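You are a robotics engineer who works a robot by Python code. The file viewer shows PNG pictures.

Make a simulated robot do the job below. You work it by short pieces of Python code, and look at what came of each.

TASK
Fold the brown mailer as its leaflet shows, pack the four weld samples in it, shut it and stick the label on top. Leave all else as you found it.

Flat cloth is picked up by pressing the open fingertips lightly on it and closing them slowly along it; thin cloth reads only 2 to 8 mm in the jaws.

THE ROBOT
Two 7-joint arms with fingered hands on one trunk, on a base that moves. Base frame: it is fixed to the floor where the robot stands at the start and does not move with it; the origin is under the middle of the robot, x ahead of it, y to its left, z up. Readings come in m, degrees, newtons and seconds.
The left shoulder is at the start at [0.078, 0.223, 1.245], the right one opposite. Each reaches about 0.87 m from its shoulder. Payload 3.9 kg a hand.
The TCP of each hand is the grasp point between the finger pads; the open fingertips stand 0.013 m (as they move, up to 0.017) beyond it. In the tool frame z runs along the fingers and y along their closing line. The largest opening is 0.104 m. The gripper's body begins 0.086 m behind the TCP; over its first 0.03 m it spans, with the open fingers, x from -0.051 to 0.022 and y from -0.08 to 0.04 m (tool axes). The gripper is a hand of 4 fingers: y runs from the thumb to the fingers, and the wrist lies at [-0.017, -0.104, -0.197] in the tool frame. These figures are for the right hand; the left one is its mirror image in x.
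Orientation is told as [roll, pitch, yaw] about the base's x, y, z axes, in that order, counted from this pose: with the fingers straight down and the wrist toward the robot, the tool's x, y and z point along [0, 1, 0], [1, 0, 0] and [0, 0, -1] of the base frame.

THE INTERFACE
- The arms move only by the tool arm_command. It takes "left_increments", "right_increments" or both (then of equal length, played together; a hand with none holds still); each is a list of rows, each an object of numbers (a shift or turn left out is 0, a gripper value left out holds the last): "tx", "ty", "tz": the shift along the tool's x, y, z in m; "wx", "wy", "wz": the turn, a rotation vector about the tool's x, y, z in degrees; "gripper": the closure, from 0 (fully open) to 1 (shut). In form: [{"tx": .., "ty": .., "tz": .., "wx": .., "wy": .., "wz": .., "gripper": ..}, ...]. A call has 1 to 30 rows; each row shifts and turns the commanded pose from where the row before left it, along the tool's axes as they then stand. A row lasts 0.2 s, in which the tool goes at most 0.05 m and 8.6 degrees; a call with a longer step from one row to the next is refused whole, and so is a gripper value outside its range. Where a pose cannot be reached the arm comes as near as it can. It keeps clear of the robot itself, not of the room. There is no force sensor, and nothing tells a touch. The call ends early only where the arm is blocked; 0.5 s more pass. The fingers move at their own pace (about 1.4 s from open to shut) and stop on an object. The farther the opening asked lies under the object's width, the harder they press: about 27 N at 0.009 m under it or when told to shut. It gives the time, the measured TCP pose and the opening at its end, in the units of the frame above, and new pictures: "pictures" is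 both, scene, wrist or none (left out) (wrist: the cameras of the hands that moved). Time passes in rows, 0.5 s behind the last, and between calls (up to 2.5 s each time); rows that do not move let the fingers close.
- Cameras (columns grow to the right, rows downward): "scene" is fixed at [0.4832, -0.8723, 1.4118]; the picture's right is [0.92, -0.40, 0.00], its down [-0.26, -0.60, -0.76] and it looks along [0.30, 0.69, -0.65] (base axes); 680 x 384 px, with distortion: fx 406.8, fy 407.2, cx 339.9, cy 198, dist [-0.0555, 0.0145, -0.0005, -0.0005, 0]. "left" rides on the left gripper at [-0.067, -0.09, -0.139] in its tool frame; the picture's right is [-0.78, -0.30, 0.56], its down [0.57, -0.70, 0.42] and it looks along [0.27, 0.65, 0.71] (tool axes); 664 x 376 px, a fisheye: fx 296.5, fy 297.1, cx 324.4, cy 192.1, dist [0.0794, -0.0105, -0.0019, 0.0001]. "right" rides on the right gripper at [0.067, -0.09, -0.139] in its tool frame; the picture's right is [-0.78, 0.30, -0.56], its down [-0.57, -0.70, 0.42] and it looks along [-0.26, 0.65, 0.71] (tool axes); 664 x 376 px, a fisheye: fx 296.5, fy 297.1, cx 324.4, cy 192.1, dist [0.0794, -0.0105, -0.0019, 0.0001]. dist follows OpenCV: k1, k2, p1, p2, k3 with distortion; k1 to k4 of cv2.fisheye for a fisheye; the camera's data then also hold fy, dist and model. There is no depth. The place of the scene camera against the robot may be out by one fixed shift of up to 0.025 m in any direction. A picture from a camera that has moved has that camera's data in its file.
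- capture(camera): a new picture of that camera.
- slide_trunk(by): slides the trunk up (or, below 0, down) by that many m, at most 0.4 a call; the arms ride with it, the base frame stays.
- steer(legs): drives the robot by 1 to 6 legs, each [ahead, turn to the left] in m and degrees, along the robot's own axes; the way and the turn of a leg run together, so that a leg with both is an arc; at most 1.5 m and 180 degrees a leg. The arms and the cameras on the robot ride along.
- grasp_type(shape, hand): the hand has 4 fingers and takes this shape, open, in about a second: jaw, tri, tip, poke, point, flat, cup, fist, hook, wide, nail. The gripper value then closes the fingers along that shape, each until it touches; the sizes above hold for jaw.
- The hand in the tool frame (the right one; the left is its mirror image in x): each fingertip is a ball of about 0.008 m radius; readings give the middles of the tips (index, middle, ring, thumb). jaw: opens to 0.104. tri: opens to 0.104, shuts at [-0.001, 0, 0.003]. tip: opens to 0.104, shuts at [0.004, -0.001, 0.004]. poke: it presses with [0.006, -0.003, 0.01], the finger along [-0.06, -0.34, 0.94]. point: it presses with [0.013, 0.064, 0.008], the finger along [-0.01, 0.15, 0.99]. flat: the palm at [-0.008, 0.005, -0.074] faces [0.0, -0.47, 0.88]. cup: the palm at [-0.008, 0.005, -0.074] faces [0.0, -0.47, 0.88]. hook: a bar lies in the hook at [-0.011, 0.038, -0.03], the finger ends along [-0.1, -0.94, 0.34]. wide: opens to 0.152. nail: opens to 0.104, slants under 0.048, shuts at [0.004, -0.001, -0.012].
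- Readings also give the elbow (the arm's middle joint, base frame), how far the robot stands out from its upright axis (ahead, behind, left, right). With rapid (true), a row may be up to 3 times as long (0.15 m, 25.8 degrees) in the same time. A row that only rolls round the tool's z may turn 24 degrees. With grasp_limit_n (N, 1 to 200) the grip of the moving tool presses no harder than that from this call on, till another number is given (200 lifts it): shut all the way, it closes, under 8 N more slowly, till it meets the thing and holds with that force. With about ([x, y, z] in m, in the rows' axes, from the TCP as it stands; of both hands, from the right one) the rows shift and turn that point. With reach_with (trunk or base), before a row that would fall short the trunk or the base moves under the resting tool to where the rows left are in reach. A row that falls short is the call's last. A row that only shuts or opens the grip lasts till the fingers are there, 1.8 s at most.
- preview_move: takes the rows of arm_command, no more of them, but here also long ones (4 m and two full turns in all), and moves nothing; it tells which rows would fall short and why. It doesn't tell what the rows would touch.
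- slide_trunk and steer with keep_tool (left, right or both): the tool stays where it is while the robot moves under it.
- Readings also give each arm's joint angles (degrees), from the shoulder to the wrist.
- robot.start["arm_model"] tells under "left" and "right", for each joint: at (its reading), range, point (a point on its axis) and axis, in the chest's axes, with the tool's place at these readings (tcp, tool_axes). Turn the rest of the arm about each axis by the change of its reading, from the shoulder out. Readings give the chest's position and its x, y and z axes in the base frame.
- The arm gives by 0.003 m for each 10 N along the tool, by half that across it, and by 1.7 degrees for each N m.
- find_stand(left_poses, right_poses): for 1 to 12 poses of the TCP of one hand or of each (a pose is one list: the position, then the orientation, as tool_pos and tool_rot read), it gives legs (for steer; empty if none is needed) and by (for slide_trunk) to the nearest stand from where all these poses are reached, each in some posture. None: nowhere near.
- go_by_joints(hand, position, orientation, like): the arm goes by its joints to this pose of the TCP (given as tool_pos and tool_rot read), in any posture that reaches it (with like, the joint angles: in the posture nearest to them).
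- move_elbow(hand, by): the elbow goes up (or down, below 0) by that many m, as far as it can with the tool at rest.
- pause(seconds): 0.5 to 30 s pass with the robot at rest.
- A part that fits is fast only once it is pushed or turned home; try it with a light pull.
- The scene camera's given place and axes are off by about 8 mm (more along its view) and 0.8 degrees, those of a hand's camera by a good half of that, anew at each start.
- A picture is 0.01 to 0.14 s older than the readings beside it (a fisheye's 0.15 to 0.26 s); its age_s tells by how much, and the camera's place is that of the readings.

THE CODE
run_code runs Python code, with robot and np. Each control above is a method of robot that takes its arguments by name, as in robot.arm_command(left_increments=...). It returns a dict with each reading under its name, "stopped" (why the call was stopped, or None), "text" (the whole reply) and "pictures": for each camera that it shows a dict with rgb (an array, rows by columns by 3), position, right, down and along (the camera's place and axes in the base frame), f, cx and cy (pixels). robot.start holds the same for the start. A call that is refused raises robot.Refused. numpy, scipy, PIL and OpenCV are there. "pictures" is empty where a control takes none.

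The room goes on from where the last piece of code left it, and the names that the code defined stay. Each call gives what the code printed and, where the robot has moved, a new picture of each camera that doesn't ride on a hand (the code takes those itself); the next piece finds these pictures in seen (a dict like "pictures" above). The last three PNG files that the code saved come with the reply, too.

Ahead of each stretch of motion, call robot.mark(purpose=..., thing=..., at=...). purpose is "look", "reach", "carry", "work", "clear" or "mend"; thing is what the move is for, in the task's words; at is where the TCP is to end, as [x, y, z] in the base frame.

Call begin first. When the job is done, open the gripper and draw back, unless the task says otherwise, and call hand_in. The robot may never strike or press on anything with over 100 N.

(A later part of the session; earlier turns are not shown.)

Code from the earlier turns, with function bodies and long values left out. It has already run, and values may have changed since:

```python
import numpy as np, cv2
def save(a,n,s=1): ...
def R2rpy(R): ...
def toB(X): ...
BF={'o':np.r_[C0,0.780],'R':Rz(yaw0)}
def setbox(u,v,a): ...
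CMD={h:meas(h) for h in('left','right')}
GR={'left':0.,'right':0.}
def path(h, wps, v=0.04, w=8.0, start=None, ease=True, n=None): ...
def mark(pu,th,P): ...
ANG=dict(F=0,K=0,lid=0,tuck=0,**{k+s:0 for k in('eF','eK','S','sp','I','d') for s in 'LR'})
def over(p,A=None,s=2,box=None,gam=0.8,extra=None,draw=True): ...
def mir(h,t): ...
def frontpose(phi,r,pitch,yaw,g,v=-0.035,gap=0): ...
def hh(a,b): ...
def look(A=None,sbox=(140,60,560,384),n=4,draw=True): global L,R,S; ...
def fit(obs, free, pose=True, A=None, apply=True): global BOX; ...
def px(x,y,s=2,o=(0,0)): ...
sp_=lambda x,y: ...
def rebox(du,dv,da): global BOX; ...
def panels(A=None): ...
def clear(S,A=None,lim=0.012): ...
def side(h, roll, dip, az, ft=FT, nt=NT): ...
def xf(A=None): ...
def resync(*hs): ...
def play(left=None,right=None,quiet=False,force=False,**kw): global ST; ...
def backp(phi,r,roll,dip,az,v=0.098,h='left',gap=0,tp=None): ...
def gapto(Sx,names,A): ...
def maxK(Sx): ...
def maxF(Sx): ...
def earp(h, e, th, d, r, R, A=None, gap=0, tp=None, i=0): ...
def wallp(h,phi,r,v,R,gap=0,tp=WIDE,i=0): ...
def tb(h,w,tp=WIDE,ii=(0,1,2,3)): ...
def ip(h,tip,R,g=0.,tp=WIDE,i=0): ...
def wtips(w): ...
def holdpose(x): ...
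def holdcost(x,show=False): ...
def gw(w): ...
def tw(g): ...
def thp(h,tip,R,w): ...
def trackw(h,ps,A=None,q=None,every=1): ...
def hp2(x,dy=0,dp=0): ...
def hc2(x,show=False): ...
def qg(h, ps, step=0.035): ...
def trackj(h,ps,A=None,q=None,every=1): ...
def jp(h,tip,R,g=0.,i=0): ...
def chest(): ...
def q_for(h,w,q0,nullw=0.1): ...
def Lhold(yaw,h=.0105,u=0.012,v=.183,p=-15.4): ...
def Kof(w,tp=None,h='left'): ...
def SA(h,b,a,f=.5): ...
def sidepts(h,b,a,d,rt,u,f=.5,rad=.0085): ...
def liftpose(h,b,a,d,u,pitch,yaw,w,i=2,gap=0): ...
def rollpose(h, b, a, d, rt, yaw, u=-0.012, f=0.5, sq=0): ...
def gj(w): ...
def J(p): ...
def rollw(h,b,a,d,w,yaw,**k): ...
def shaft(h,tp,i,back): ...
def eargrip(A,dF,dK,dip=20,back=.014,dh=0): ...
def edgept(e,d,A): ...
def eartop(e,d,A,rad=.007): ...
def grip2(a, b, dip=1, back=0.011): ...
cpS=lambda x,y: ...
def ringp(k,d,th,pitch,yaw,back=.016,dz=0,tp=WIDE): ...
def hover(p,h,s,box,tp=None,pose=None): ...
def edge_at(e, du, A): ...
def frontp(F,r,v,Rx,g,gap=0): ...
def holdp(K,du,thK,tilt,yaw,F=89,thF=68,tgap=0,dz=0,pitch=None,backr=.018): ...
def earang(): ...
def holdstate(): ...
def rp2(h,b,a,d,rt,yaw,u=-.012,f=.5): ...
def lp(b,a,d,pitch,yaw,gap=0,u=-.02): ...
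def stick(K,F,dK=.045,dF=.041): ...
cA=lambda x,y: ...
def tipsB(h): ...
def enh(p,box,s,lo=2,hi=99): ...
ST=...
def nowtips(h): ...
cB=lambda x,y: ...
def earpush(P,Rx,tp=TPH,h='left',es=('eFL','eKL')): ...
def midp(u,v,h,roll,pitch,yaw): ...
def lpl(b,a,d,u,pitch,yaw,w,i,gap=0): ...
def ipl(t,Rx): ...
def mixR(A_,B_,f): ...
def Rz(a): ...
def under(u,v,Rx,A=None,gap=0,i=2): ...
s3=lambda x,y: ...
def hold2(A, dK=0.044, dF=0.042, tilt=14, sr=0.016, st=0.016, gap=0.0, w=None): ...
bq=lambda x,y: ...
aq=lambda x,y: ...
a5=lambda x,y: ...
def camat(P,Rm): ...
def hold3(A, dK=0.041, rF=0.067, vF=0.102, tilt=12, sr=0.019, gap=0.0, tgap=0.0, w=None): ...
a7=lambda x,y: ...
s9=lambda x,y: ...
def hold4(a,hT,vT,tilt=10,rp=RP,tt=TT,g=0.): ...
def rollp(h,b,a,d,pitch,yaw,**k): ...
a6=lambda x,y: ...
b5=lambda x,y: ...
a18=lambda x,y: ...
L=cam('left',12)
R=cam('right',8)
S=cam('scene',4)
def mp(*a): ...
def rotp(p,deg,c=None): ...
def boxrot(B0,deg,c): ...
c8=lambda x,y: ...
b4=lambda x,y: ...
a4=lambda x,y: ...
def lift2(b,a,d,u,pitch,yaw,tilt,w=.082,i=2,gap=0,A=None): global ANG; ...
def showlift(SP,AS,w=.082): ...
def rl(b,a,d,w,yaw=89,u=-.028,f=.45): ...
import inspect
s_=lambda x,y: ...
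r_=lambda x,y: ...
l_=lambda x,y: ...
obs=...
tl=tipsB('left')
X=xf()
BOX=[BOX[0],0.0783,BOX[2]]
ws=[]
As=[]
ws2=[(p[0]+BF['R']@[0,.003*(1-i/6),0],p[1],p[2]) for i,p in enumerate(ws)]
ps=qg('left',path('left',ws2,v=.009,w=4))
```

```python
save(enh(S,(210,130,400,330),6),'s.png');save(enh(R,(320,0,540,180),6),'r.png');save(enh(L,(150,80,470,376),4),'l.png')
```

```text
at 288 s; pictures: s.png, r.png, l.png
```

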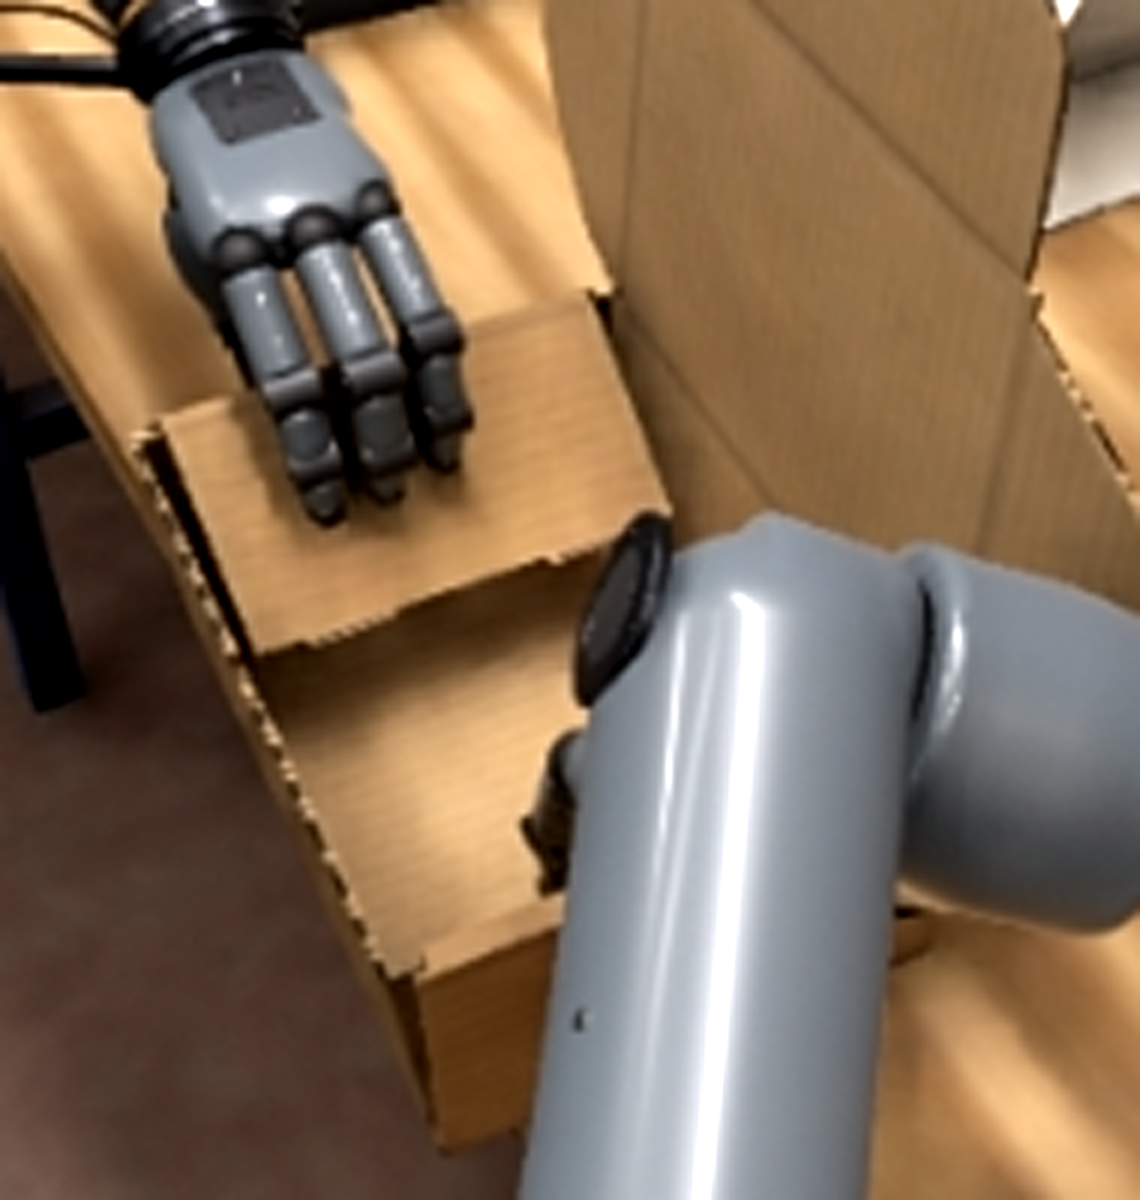

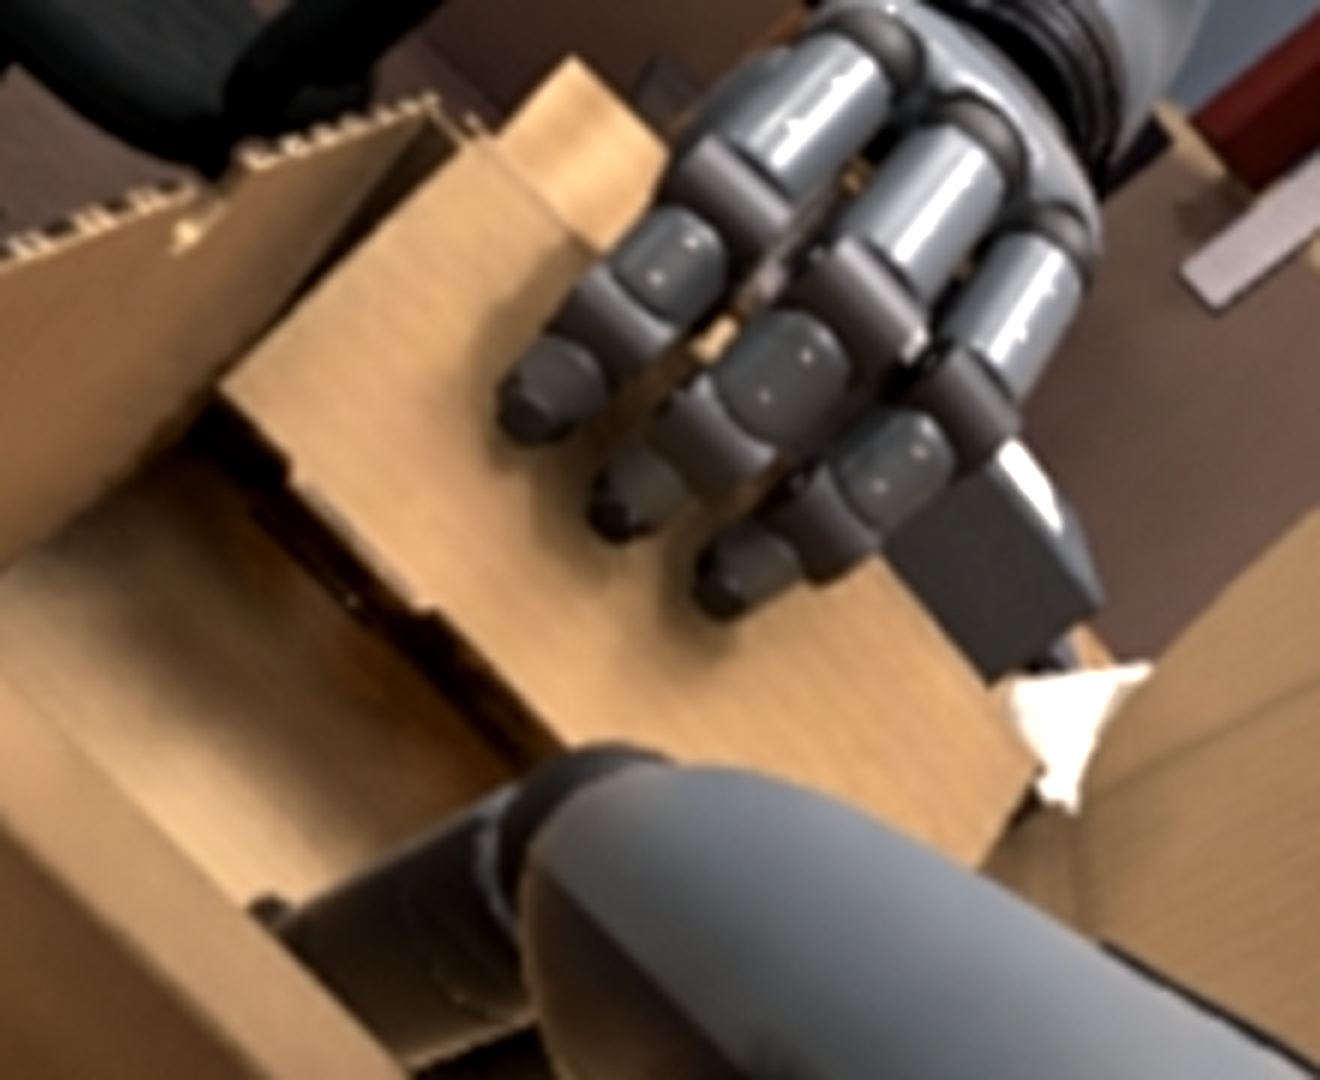

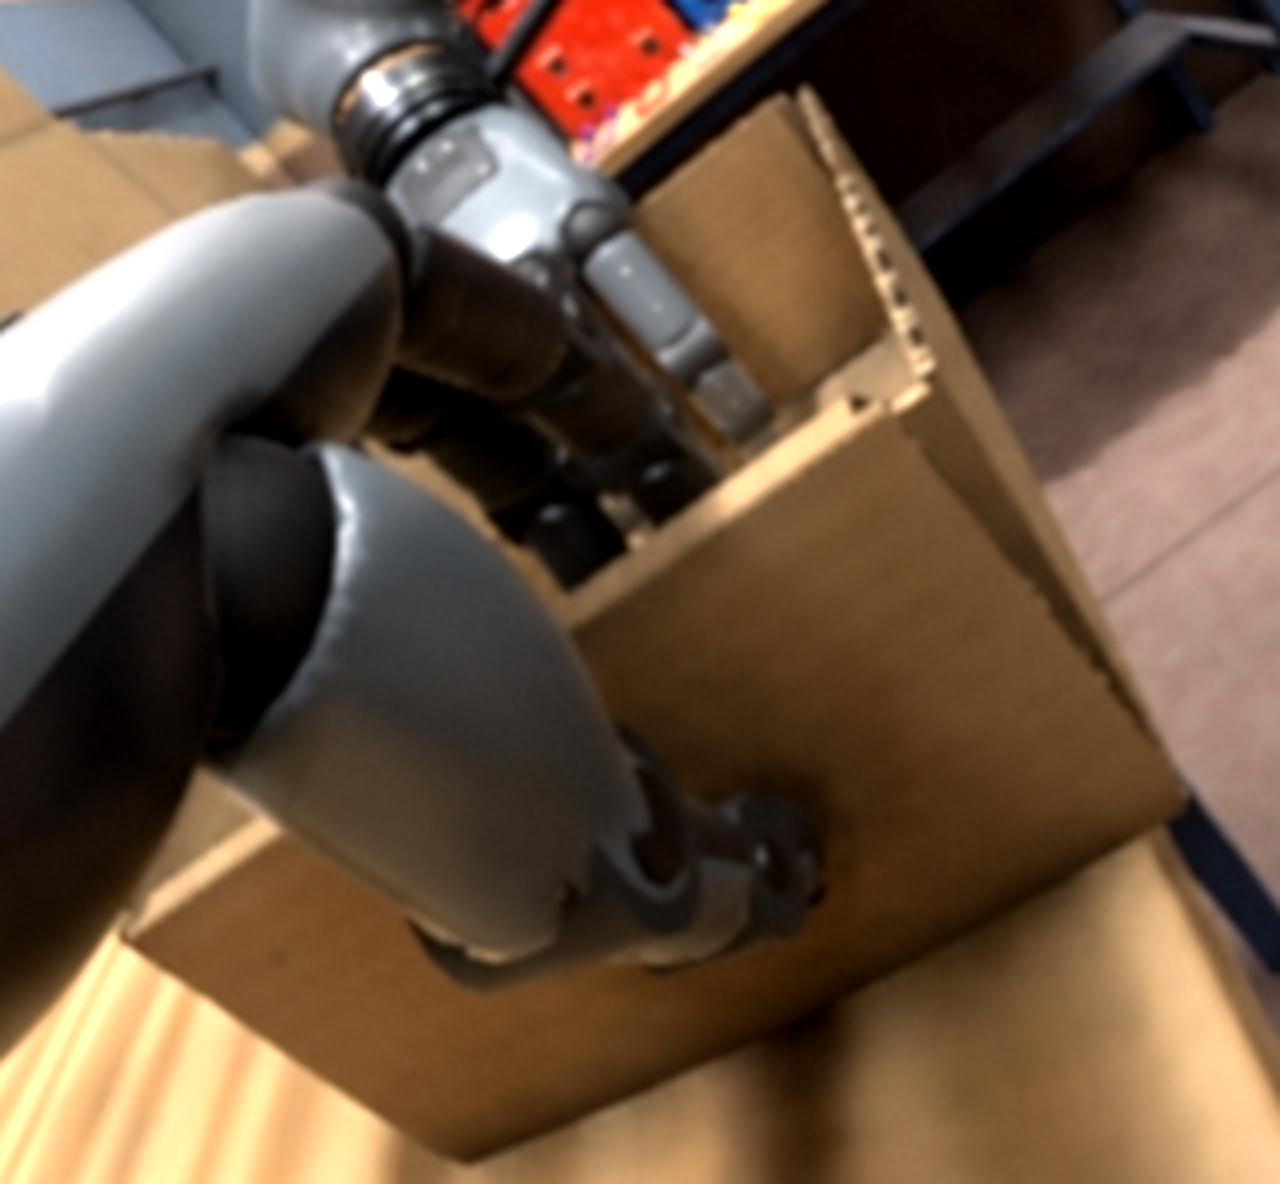

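```python
ws=[];As=[]
for a,d,pt in[(138,.047,-23),(147,.048,-18)]:
    P,Rx,w=rollp('left',90.5,a,d,pt,88,u=-.039,f=.47);ws.append((P,Rx,gw(w)));As.append(SA('left',90.5,a,.47));print(a,np.round(toB(P),4),round(w,4),round(gw(w),3))
trackw('left',ws,As)
ps=qg('left',path('left',ws,v=.006,w=4));print(len(ps),[round(p[2],2) for p in ps])
mark('work','left inner wall of the mailer',ws[-1][0])
play(left=ps)
ANG.update(As[-1]);print(tipsB('left'),nowtips('left'))
look(draw=False)
```

```text
138 [-0.031   0.1079  0.0517] 0.0397 0.739
147 [-0.0313  0.1098  0.0482] 0.0334 0.78
0 [[-0.039, 0.08, 0.059], [0.002, 0.083, 0.063], [-0.032, 0.133, 0.038]] [  6.  48. -10. 115. 104. -77. -64.] e0.000 m29 eFL:10(#46) SL:0(#46) IL:-1(#20)
1 [[-0.039, 0.085, 0.052], [0.001, 0.087, 0.056], [-0.032, 0.133, 0.038]] [  7.  51. -13. 117. 101. -76. -61.] e0.000 m26 eFL:10(#46) SL:0(#46) IL:-1(#20)
4 [0.69, 0.74, 0.74, 0.78]
left B [-0.0322  0.109   0.0505] err mm [-0.9 -0.8  2.3] deg 0.4 w 0.0363 q [6.4, 48.2, -11.0, 117.7, 98.7, -77.3, -60.0]
right B [ 0.0009 -0.1063  0.0139] err mm [0.3 1.9 6.9] deg 0.2 w 0.0457 q [25.9, 44.4, -38.2, 115.4, 79.0, -72.5, -44.5]
[[-0.041   0.0814  0.0554]
 [-0.02    0.0816  0.0555]
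 [ 0.0019  0.0817  0.0603]
 [-0.0321  0.1294  0.0413]] [[-0.0395  0.082   0.054 ]
 [-0.0194  0.0817  0.054 ]
 [ 0.0016  0.0813  0.059 ]
 [-0.0324  0.1296  0.041 ]]
at 290 s; pictures: scene, l.png, r.png, s.png
```

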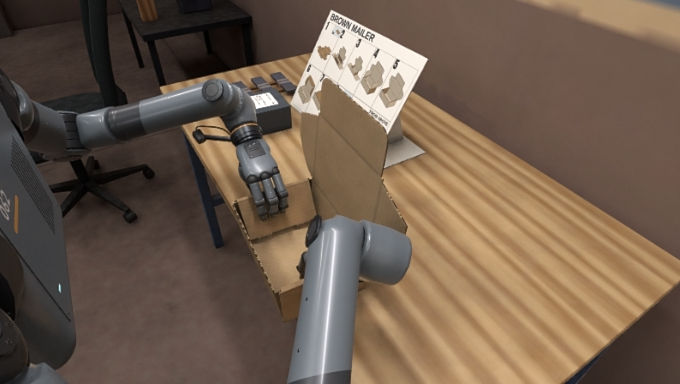

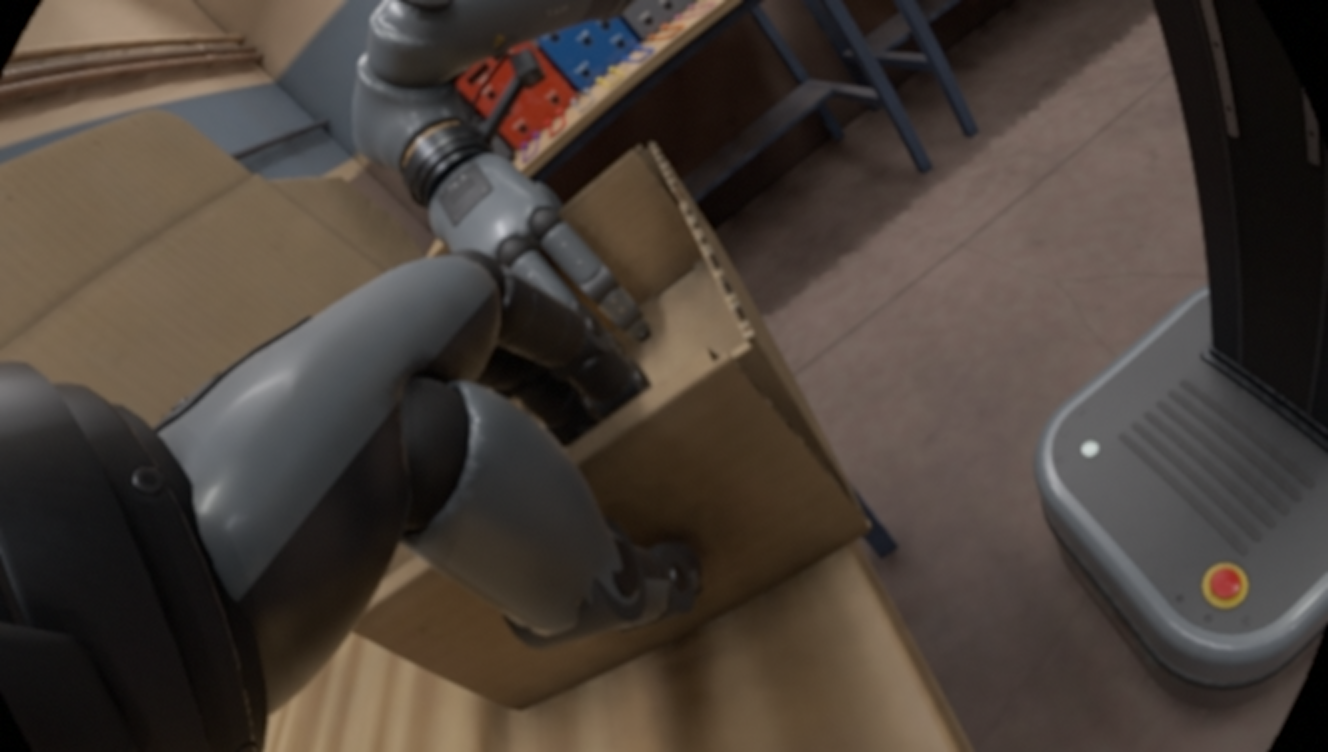

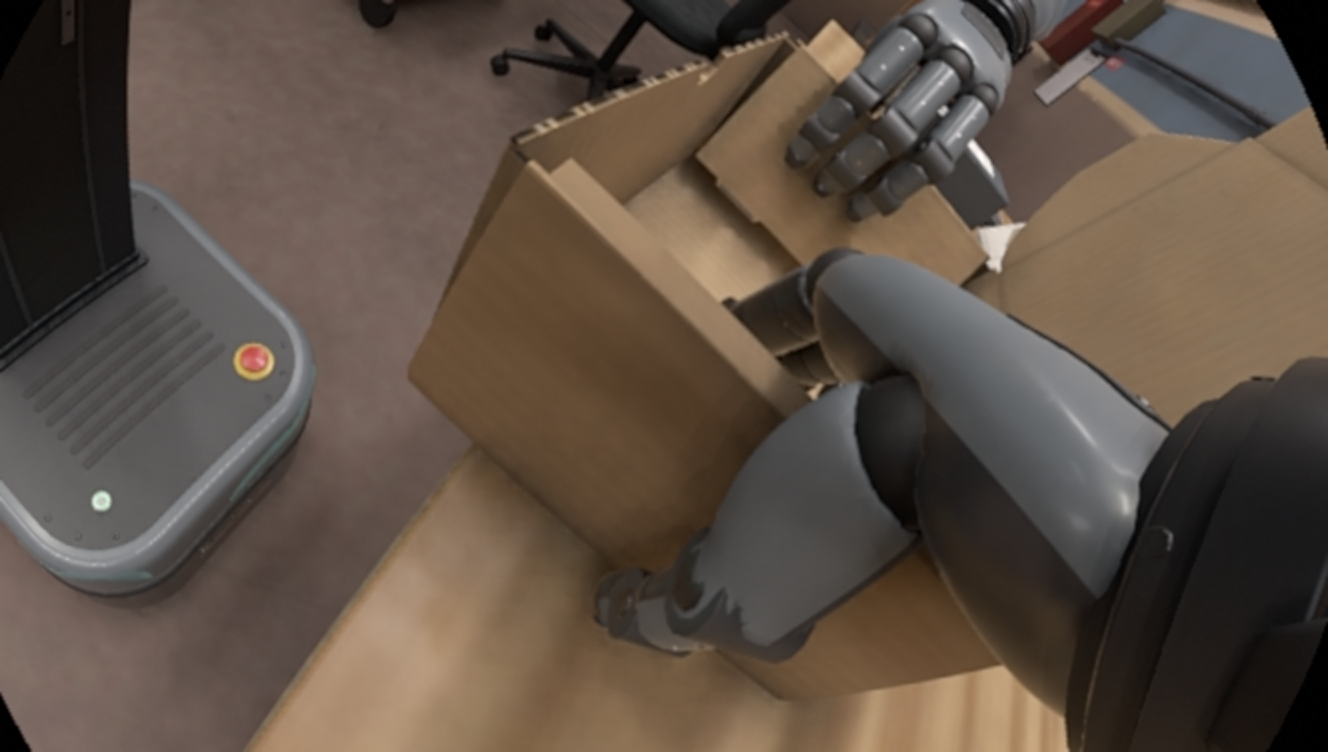

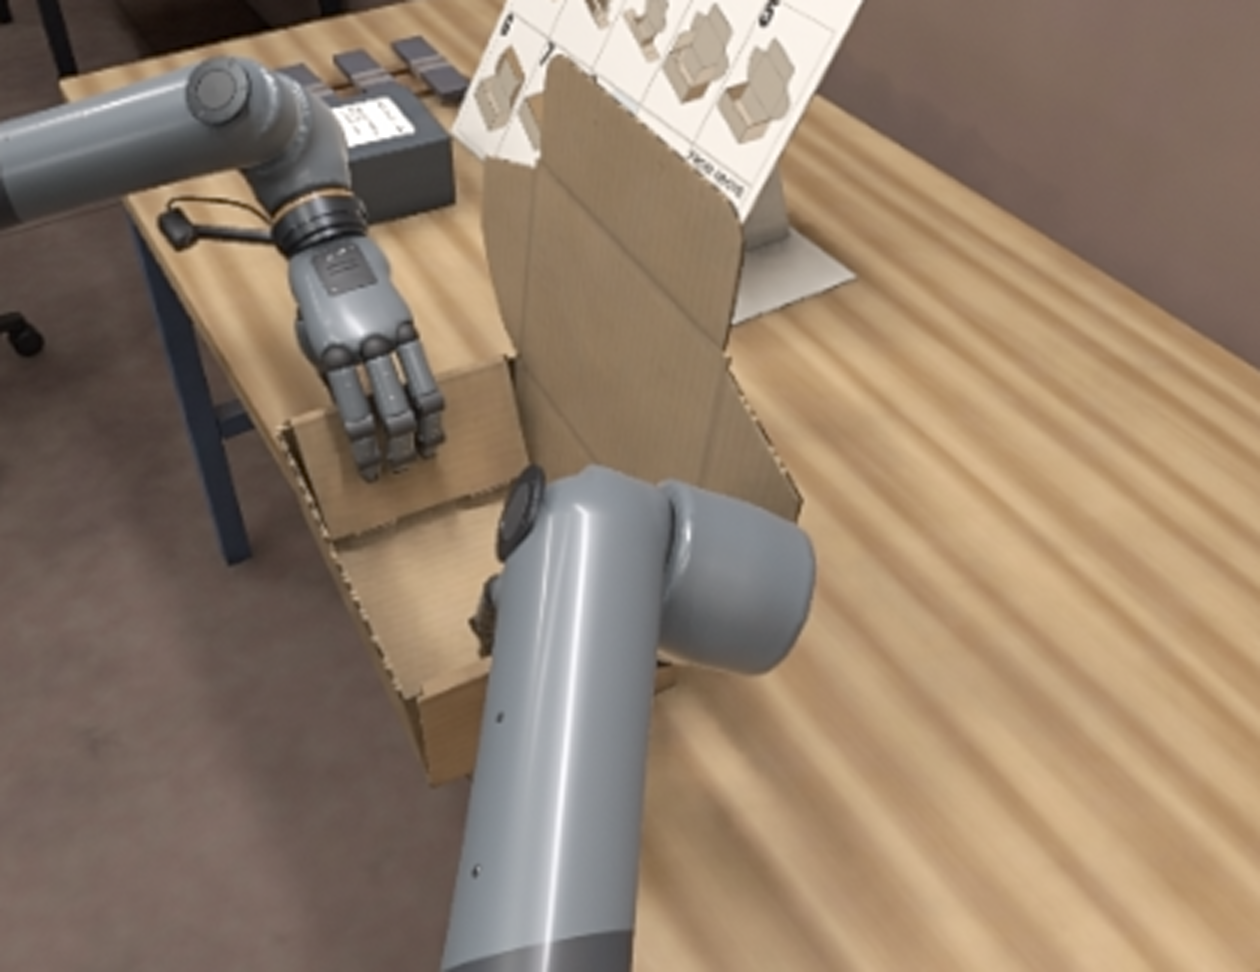

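```python
ws=[];As=[]
for a,d,pt in[(156,.050,-14),(164,.052,-12),(171,.054,-12),(177,.055,-12)]:
    P,Rx,w=rollp('left',90.5,a,d,pt,88.5,u=-.039,f=.49);P=P+BF['R']@[0,-.002,0];ws.append((P,Rx,gw(w)));As.append(SA('left',90.5,a,.49));print(a,np.round(toB(P),4),round(w,4),round(gw(w),3))
trackw('left',ws,As)
ps=qg('left',path('left',ws,v=.005,w=4),step=.025);ps+=[(ps[-1][0],ps[-1][1],1.0)];print(len(ps),[round(p[2],2) for p in ps])
mark('work','left inner wall of the mailer',ws[-1][0])
play(left=ps)
ANG.update(As[-1]);print(tipsB('left'),nowtips('left'))
look(draw=False)
```

```text
156 [-0.0313  0.11    0.0432] 0.0275 0.819
164 [-0.0315  0.1127  0.0388] 0.0215 0.858
171 [-0.0317  0.1155  0.0347] 0.0158 0.896
177 [-0.0319  0.1182  0.0325] 0.0101 0.933
0 [[-0.039, 0.088, 0.045], [0.001, 0.09, 0.049], [-0.032, 0.131, 0.035]] [  8.  51. -15. 118.  97. -76. -59.] e0.000 m25 eFL:8(#46) SL:-2(#46) IL:1(#20)
1 [[-0.039, 0.093, 0.039], [0.0, 0.095, 0.043], [-0.032, 0.131, 0.032]] [  9.  53. -17. 118.  96. -75. -58.] e0.000 m25 eFL:8(#46) SL:-2(#46) IL:1(#33)
2 [[-0.039, 0.099, 0.034], [-0.001, 0.101, 0.038], [-0.032, 0.131, 0.029]] [ 10.  54. -17. 118.  97. -74. -59.] e0.000 m26 eFL:5(#33) SL:-2(#46) IL:1(#33)
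3 [[-0.039, 0.104, 0.031], [-0.001, 0.106, 0.035], [-0.032, 0.131, 0.027]] [ 10.  55. -18. 118.  98. -73. -60.] e0.000 m26 eFL:0(#20) SL:-2(#46) spL:9(#28) IL:0(#33)
6 [0.78, 0.83, 0.87, 0.87, 0.93, 1.0]
left B [-0.0315  0.1159  0.0404] err mm [ 0.3 -2.3  7.9] deg 0.5 w 0.0254 q [8.0, 50.0, -14.0, 118.5, 94.1, -77.8, -58.2]
right B [ 0.0004 -0.1077  0.0141] err mm [-0.2  0.5  7.1] deg 0.4 w 0.0464 q [25.9, 44.4, -38.1, 115.3, 79.1, -72.5, -44.5]
[[-0.0394  0.0965  0.0414]
 [-0.0198  0.0956  0.0418]
 [ 0.0004  0.0961  0.0455]
 [-0.0304  0.1278  0.0372]] [[-0.0404  0.0981  0.035 ]
 [-0.0204  0.0978  0.035 ]
 [-0.0004  0.0975  0.038 ]
 [-0.0314  0.1295  0.03  ]]
at 292 s; pictures: scene, l.png, r.png, s.png
```

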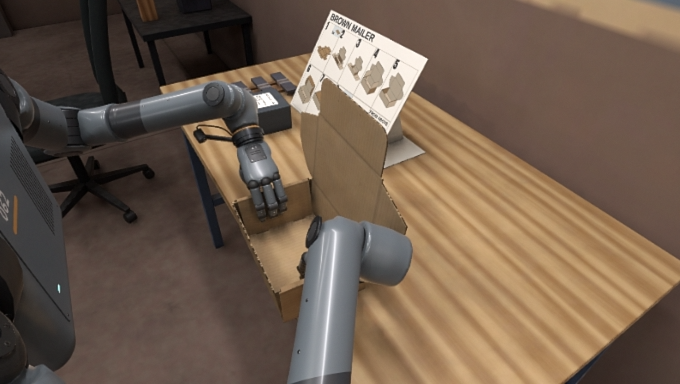

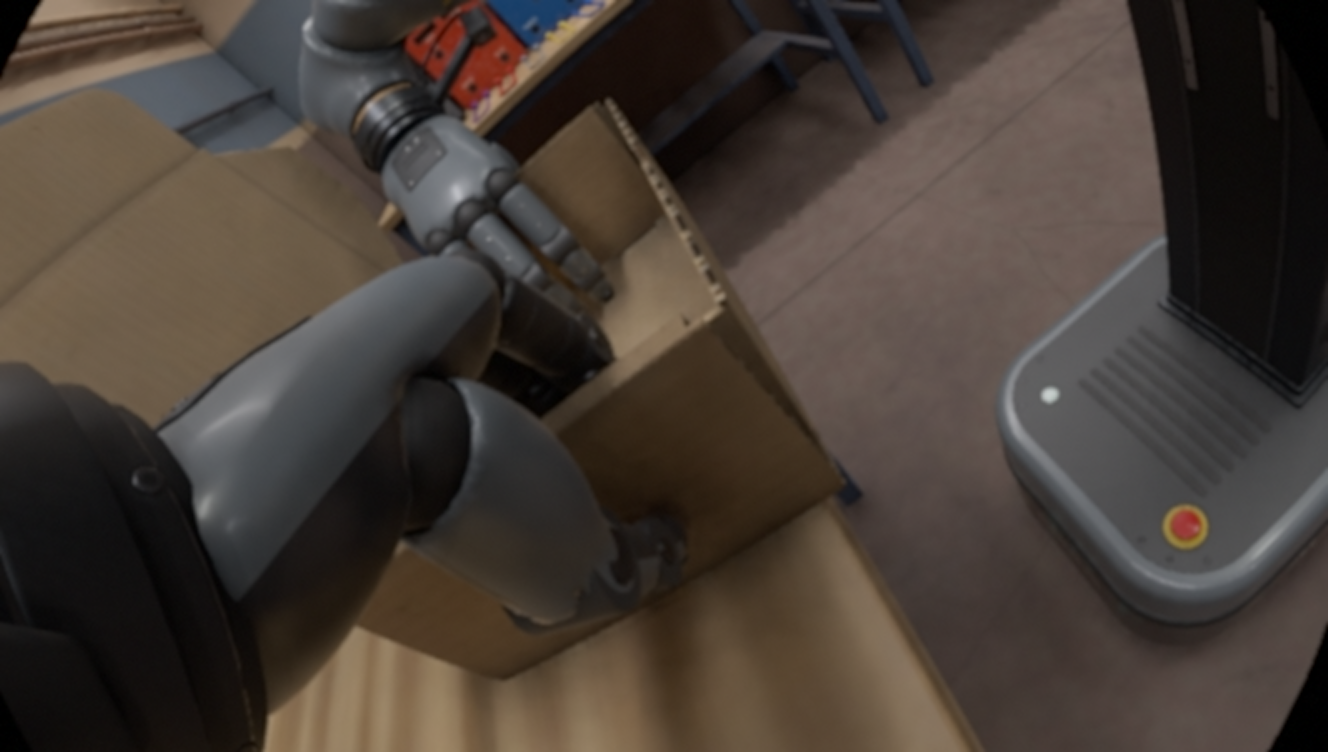

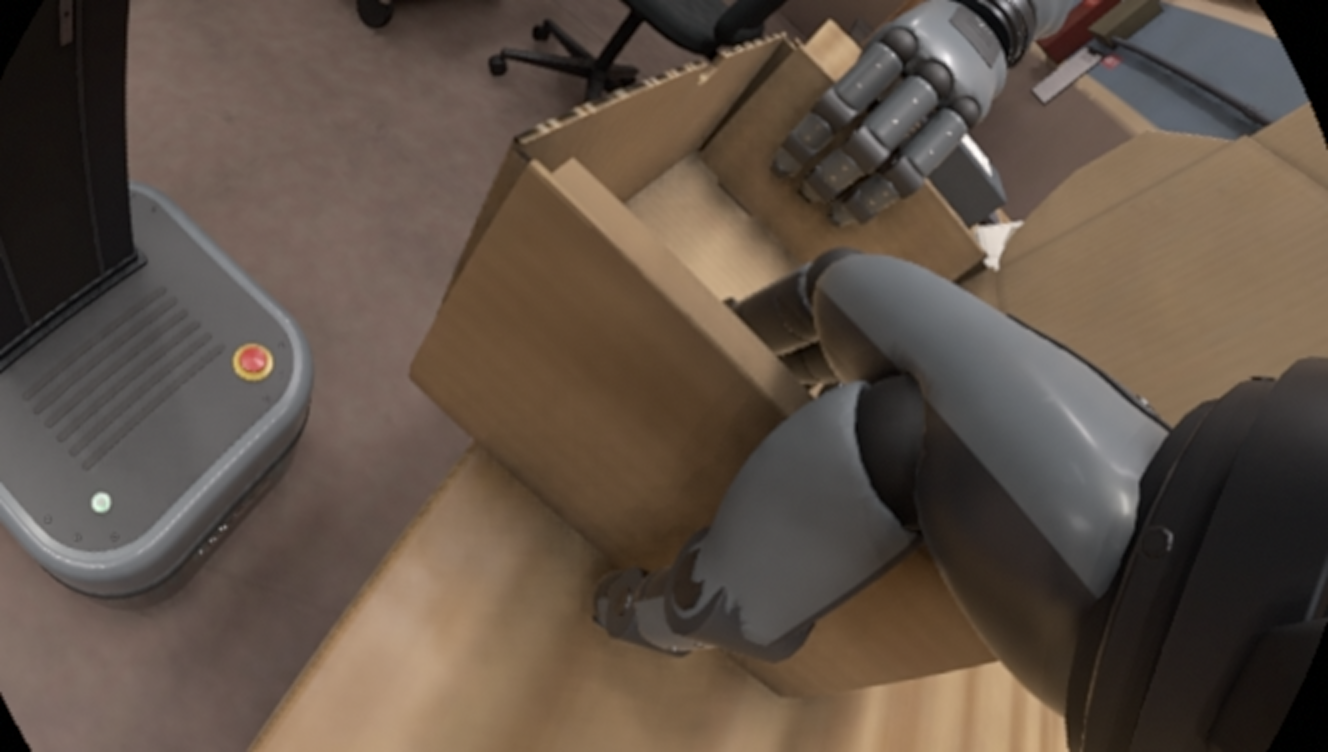

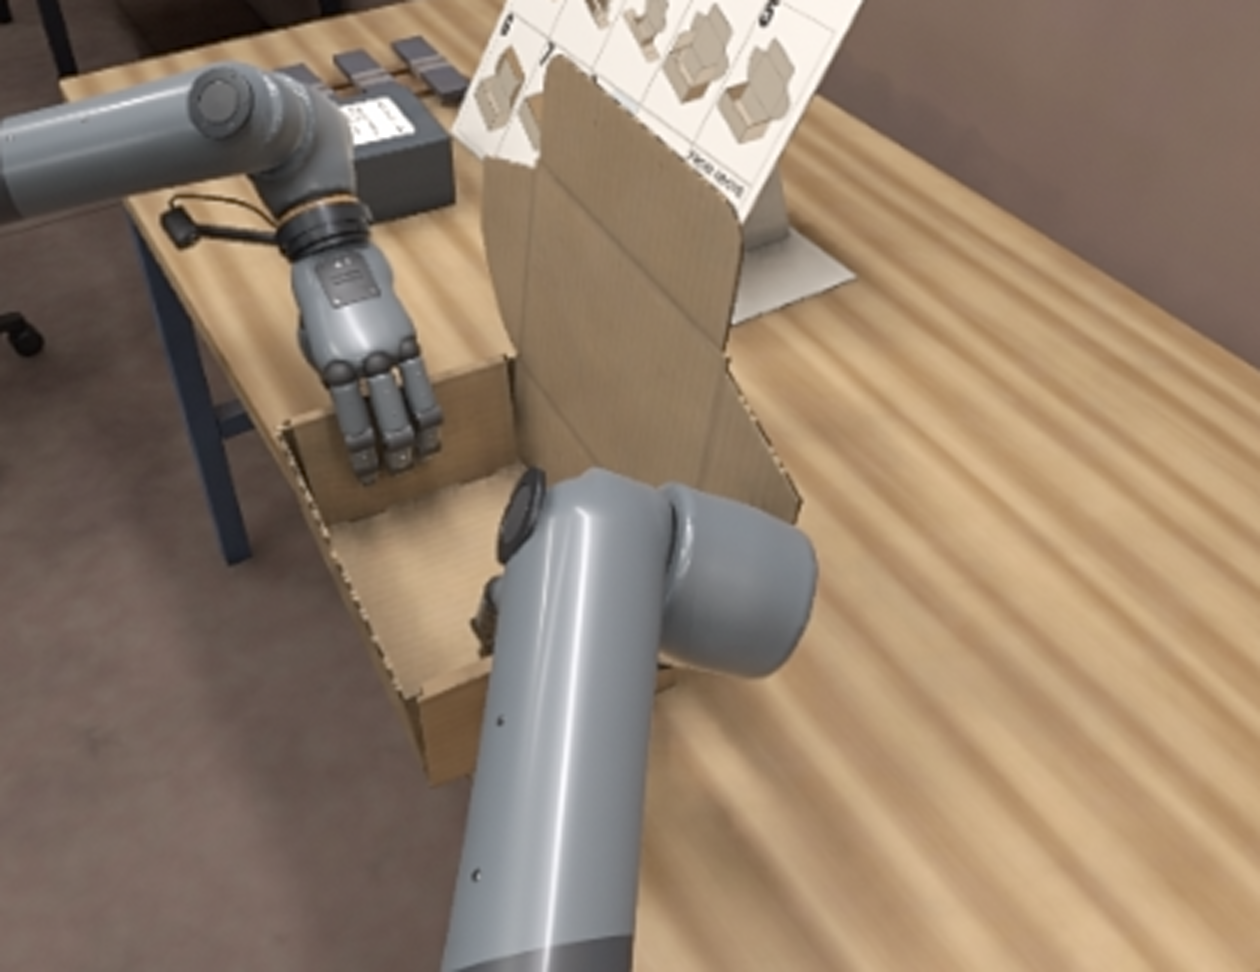

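```python
ANG.update(SA('left',90.5,167,.49))
save(enh(S,(220,160,340,250),10),'s.png');save(enh(R,(320,0,500,150),7),'r.png');save(over(R,None,7,(320,0,500,150)),'r2.png')
print(ST['text'])
```

```text
t: 292.1
left_tool_pos: [0.5887, -0.2466, 0.8204]
left_tool_rot: [0.5, -11.9, -84.8]
left_gripper_width: 0.0254
left_shape: wide
left_fingertips: [[-0.0084, 0.019, 0.0029], [0.0112, 0.0205, 0.003], [0.0314, 0.0213, -0.0005], [0.0014, -0.0122, 0.0007]]
left_joint angles: [8.0, 50.0, -14.0, 118.5, 94.1, -77.8, -58.2]
left_elbow: [0.2489, -0.0171, 0.9596]
right_tool_pos: [0.6351, -0.4677, 0.7941]
right_tool_rot: [0.0, -2.5, 104.2]
right_gripper_width: 0.0464
right_shape: jaw
right_fingertips: [[0.0101, 0.0316, 0.004], [-0.0108, 0.0311, 0.0042], [-0.032, 0.0311, -0.0008], [-0.0006, -0.0319, 0.0033]]
right_joint angles: [25.9, 44.4, -38.1, 115.3, 79.1, -72.5, -44.5]
right_elbow: [0.4497, -0.8339, 0.9652]
left joints allow a turn about the tool's z of: [150.0, -160.0]
trunk travel left (down, up): [-0.597, 0.343]
robot x, y, heading: [0.1742, -0.4674, 7.6]
stands out: [0.532, 0.24, 0.518, 0.478]
chest position: [0.1764, -0.4697, 1.1446]
chest axes: [[0.9904, 0.1379, 0.0018], [-0.1379, 0.9904, 0.0001], [-0.0017, -0.0004, 1.0]]
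at 292 s; pictures: s.png, r.png, r2.png
```

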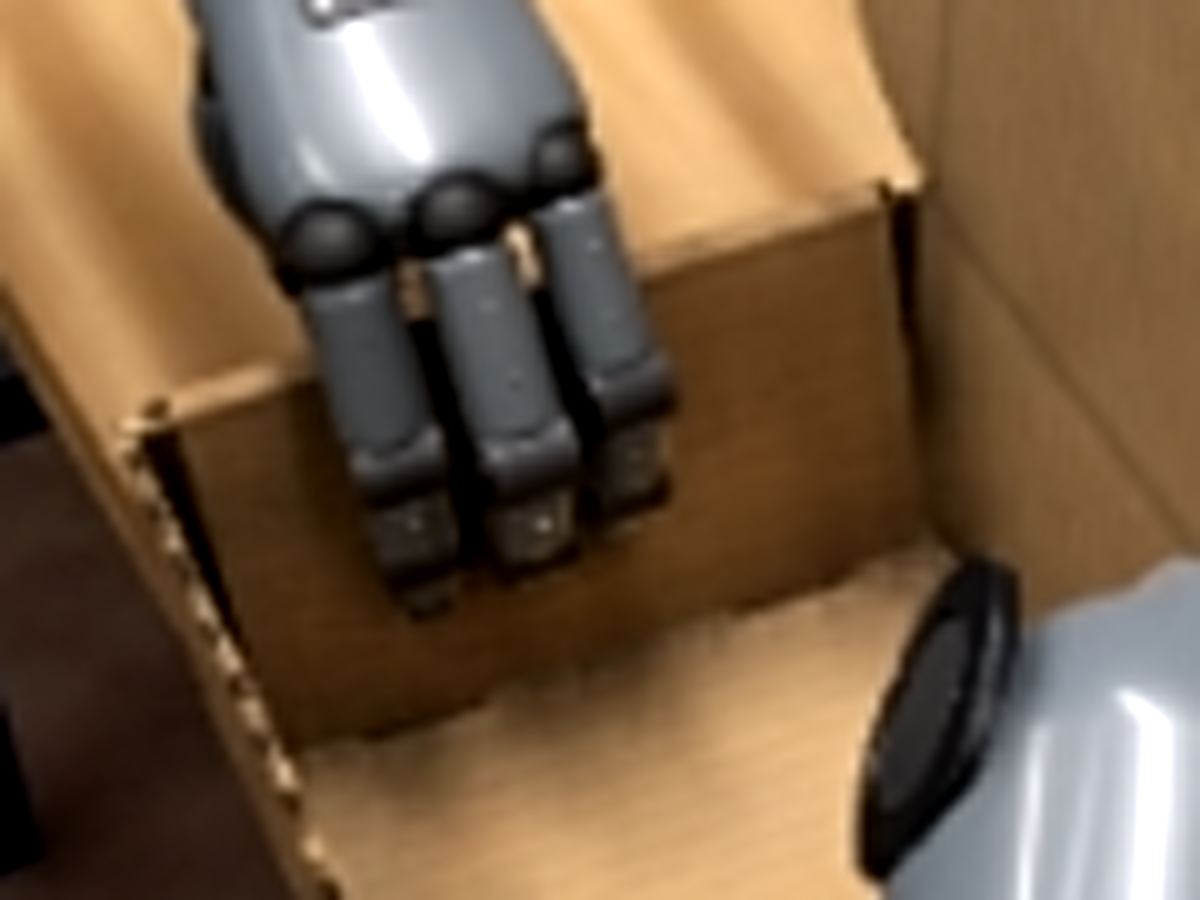

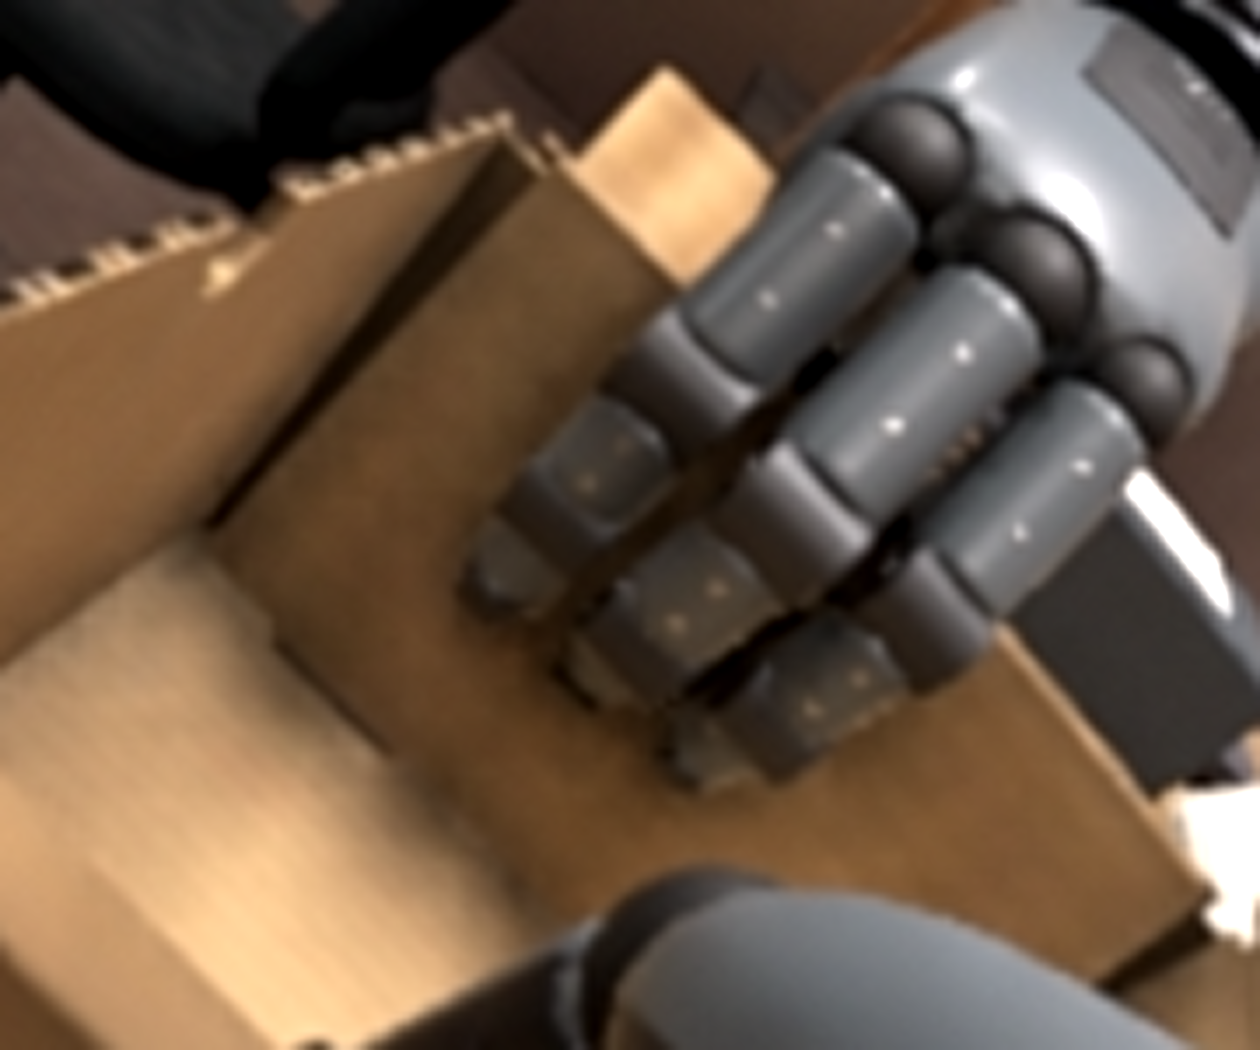

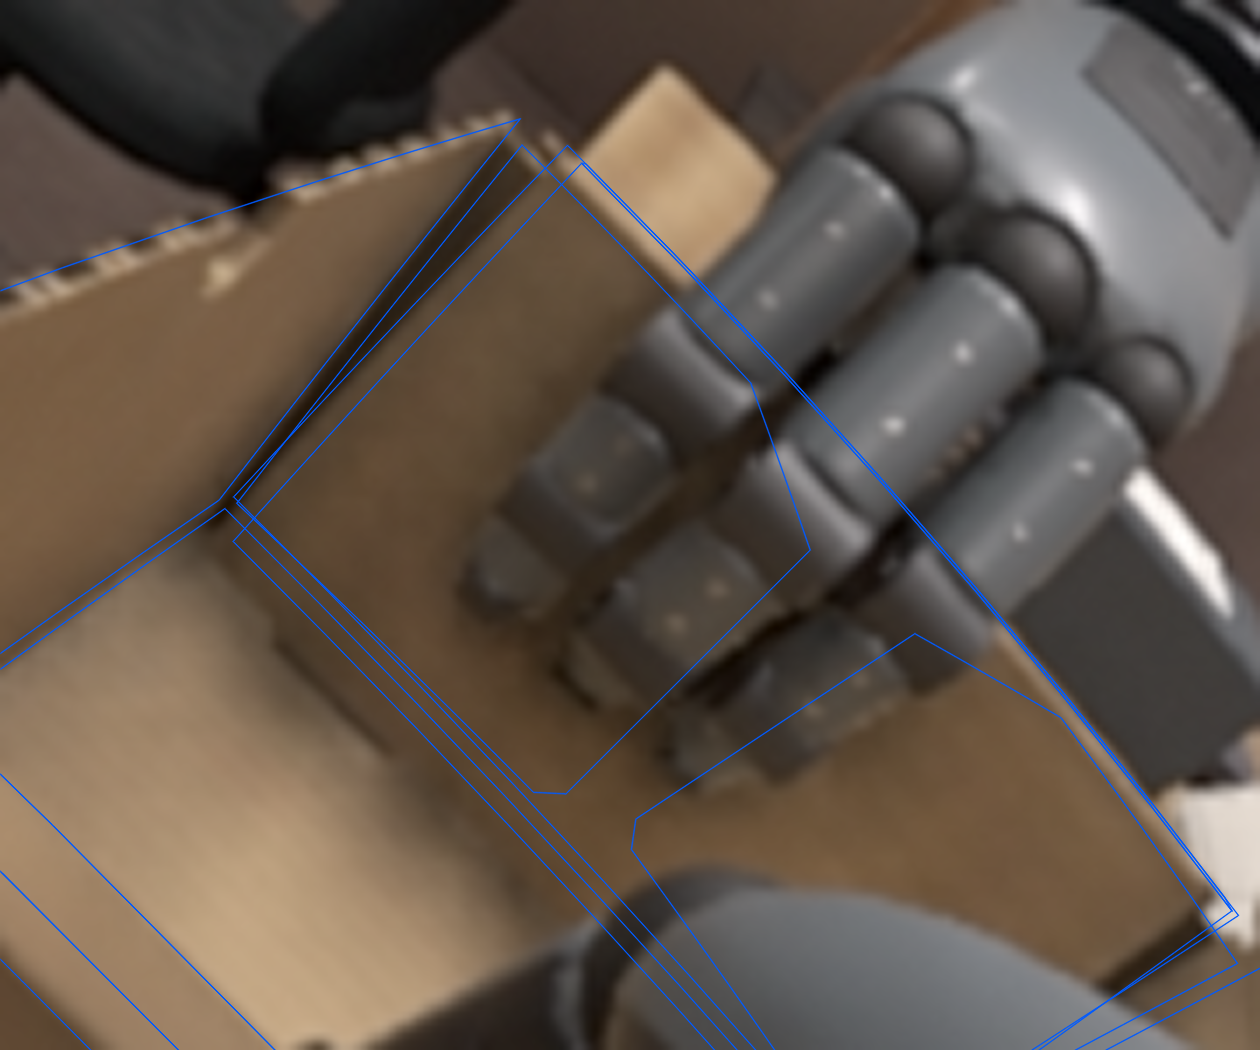

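```python
P0,R0=CMD['left'];P1=P0+BF['R']@[0,0,.009]
mark('work','left inner wall of the mailer',P1)
play(left=[(P0+(P1-P0)*k,R0,1.0) for k in(.5,1,1,1,1)],grasp_limit_n=18)
print(tipsB('left'))
look(draw=False)
save(enh(S,(220,160,340,250),10),'s.png');save(enh(R,(320,0,500,150),7),'r.png')
```

```text
left B [-0.0325  0.1182  0.043 ] err mm [-0.6 -0.   1.5] deg 0.3 w 0.0169 q [8.1, 50.3, -13.7, 118.8, 94.3, -78.2, -57.5]
right B [-0.0002 -0.1061  0.0146] err mm [-0.8  2.1  7.6] deg 0.3 w 0.046 q [26.0, 44.4, -38.3, 115.5, 78.9, -72.6, -44.2]
[[-0.0392  0.1002  0.0426]
 [-0.021   0.101   0.0431]
 [-0.0005  0.0999  0.047 ]
 [-0.0319  0.1296  0.0389]]
at 294 s; pictures: scene, l.png, s.png, r.png
```

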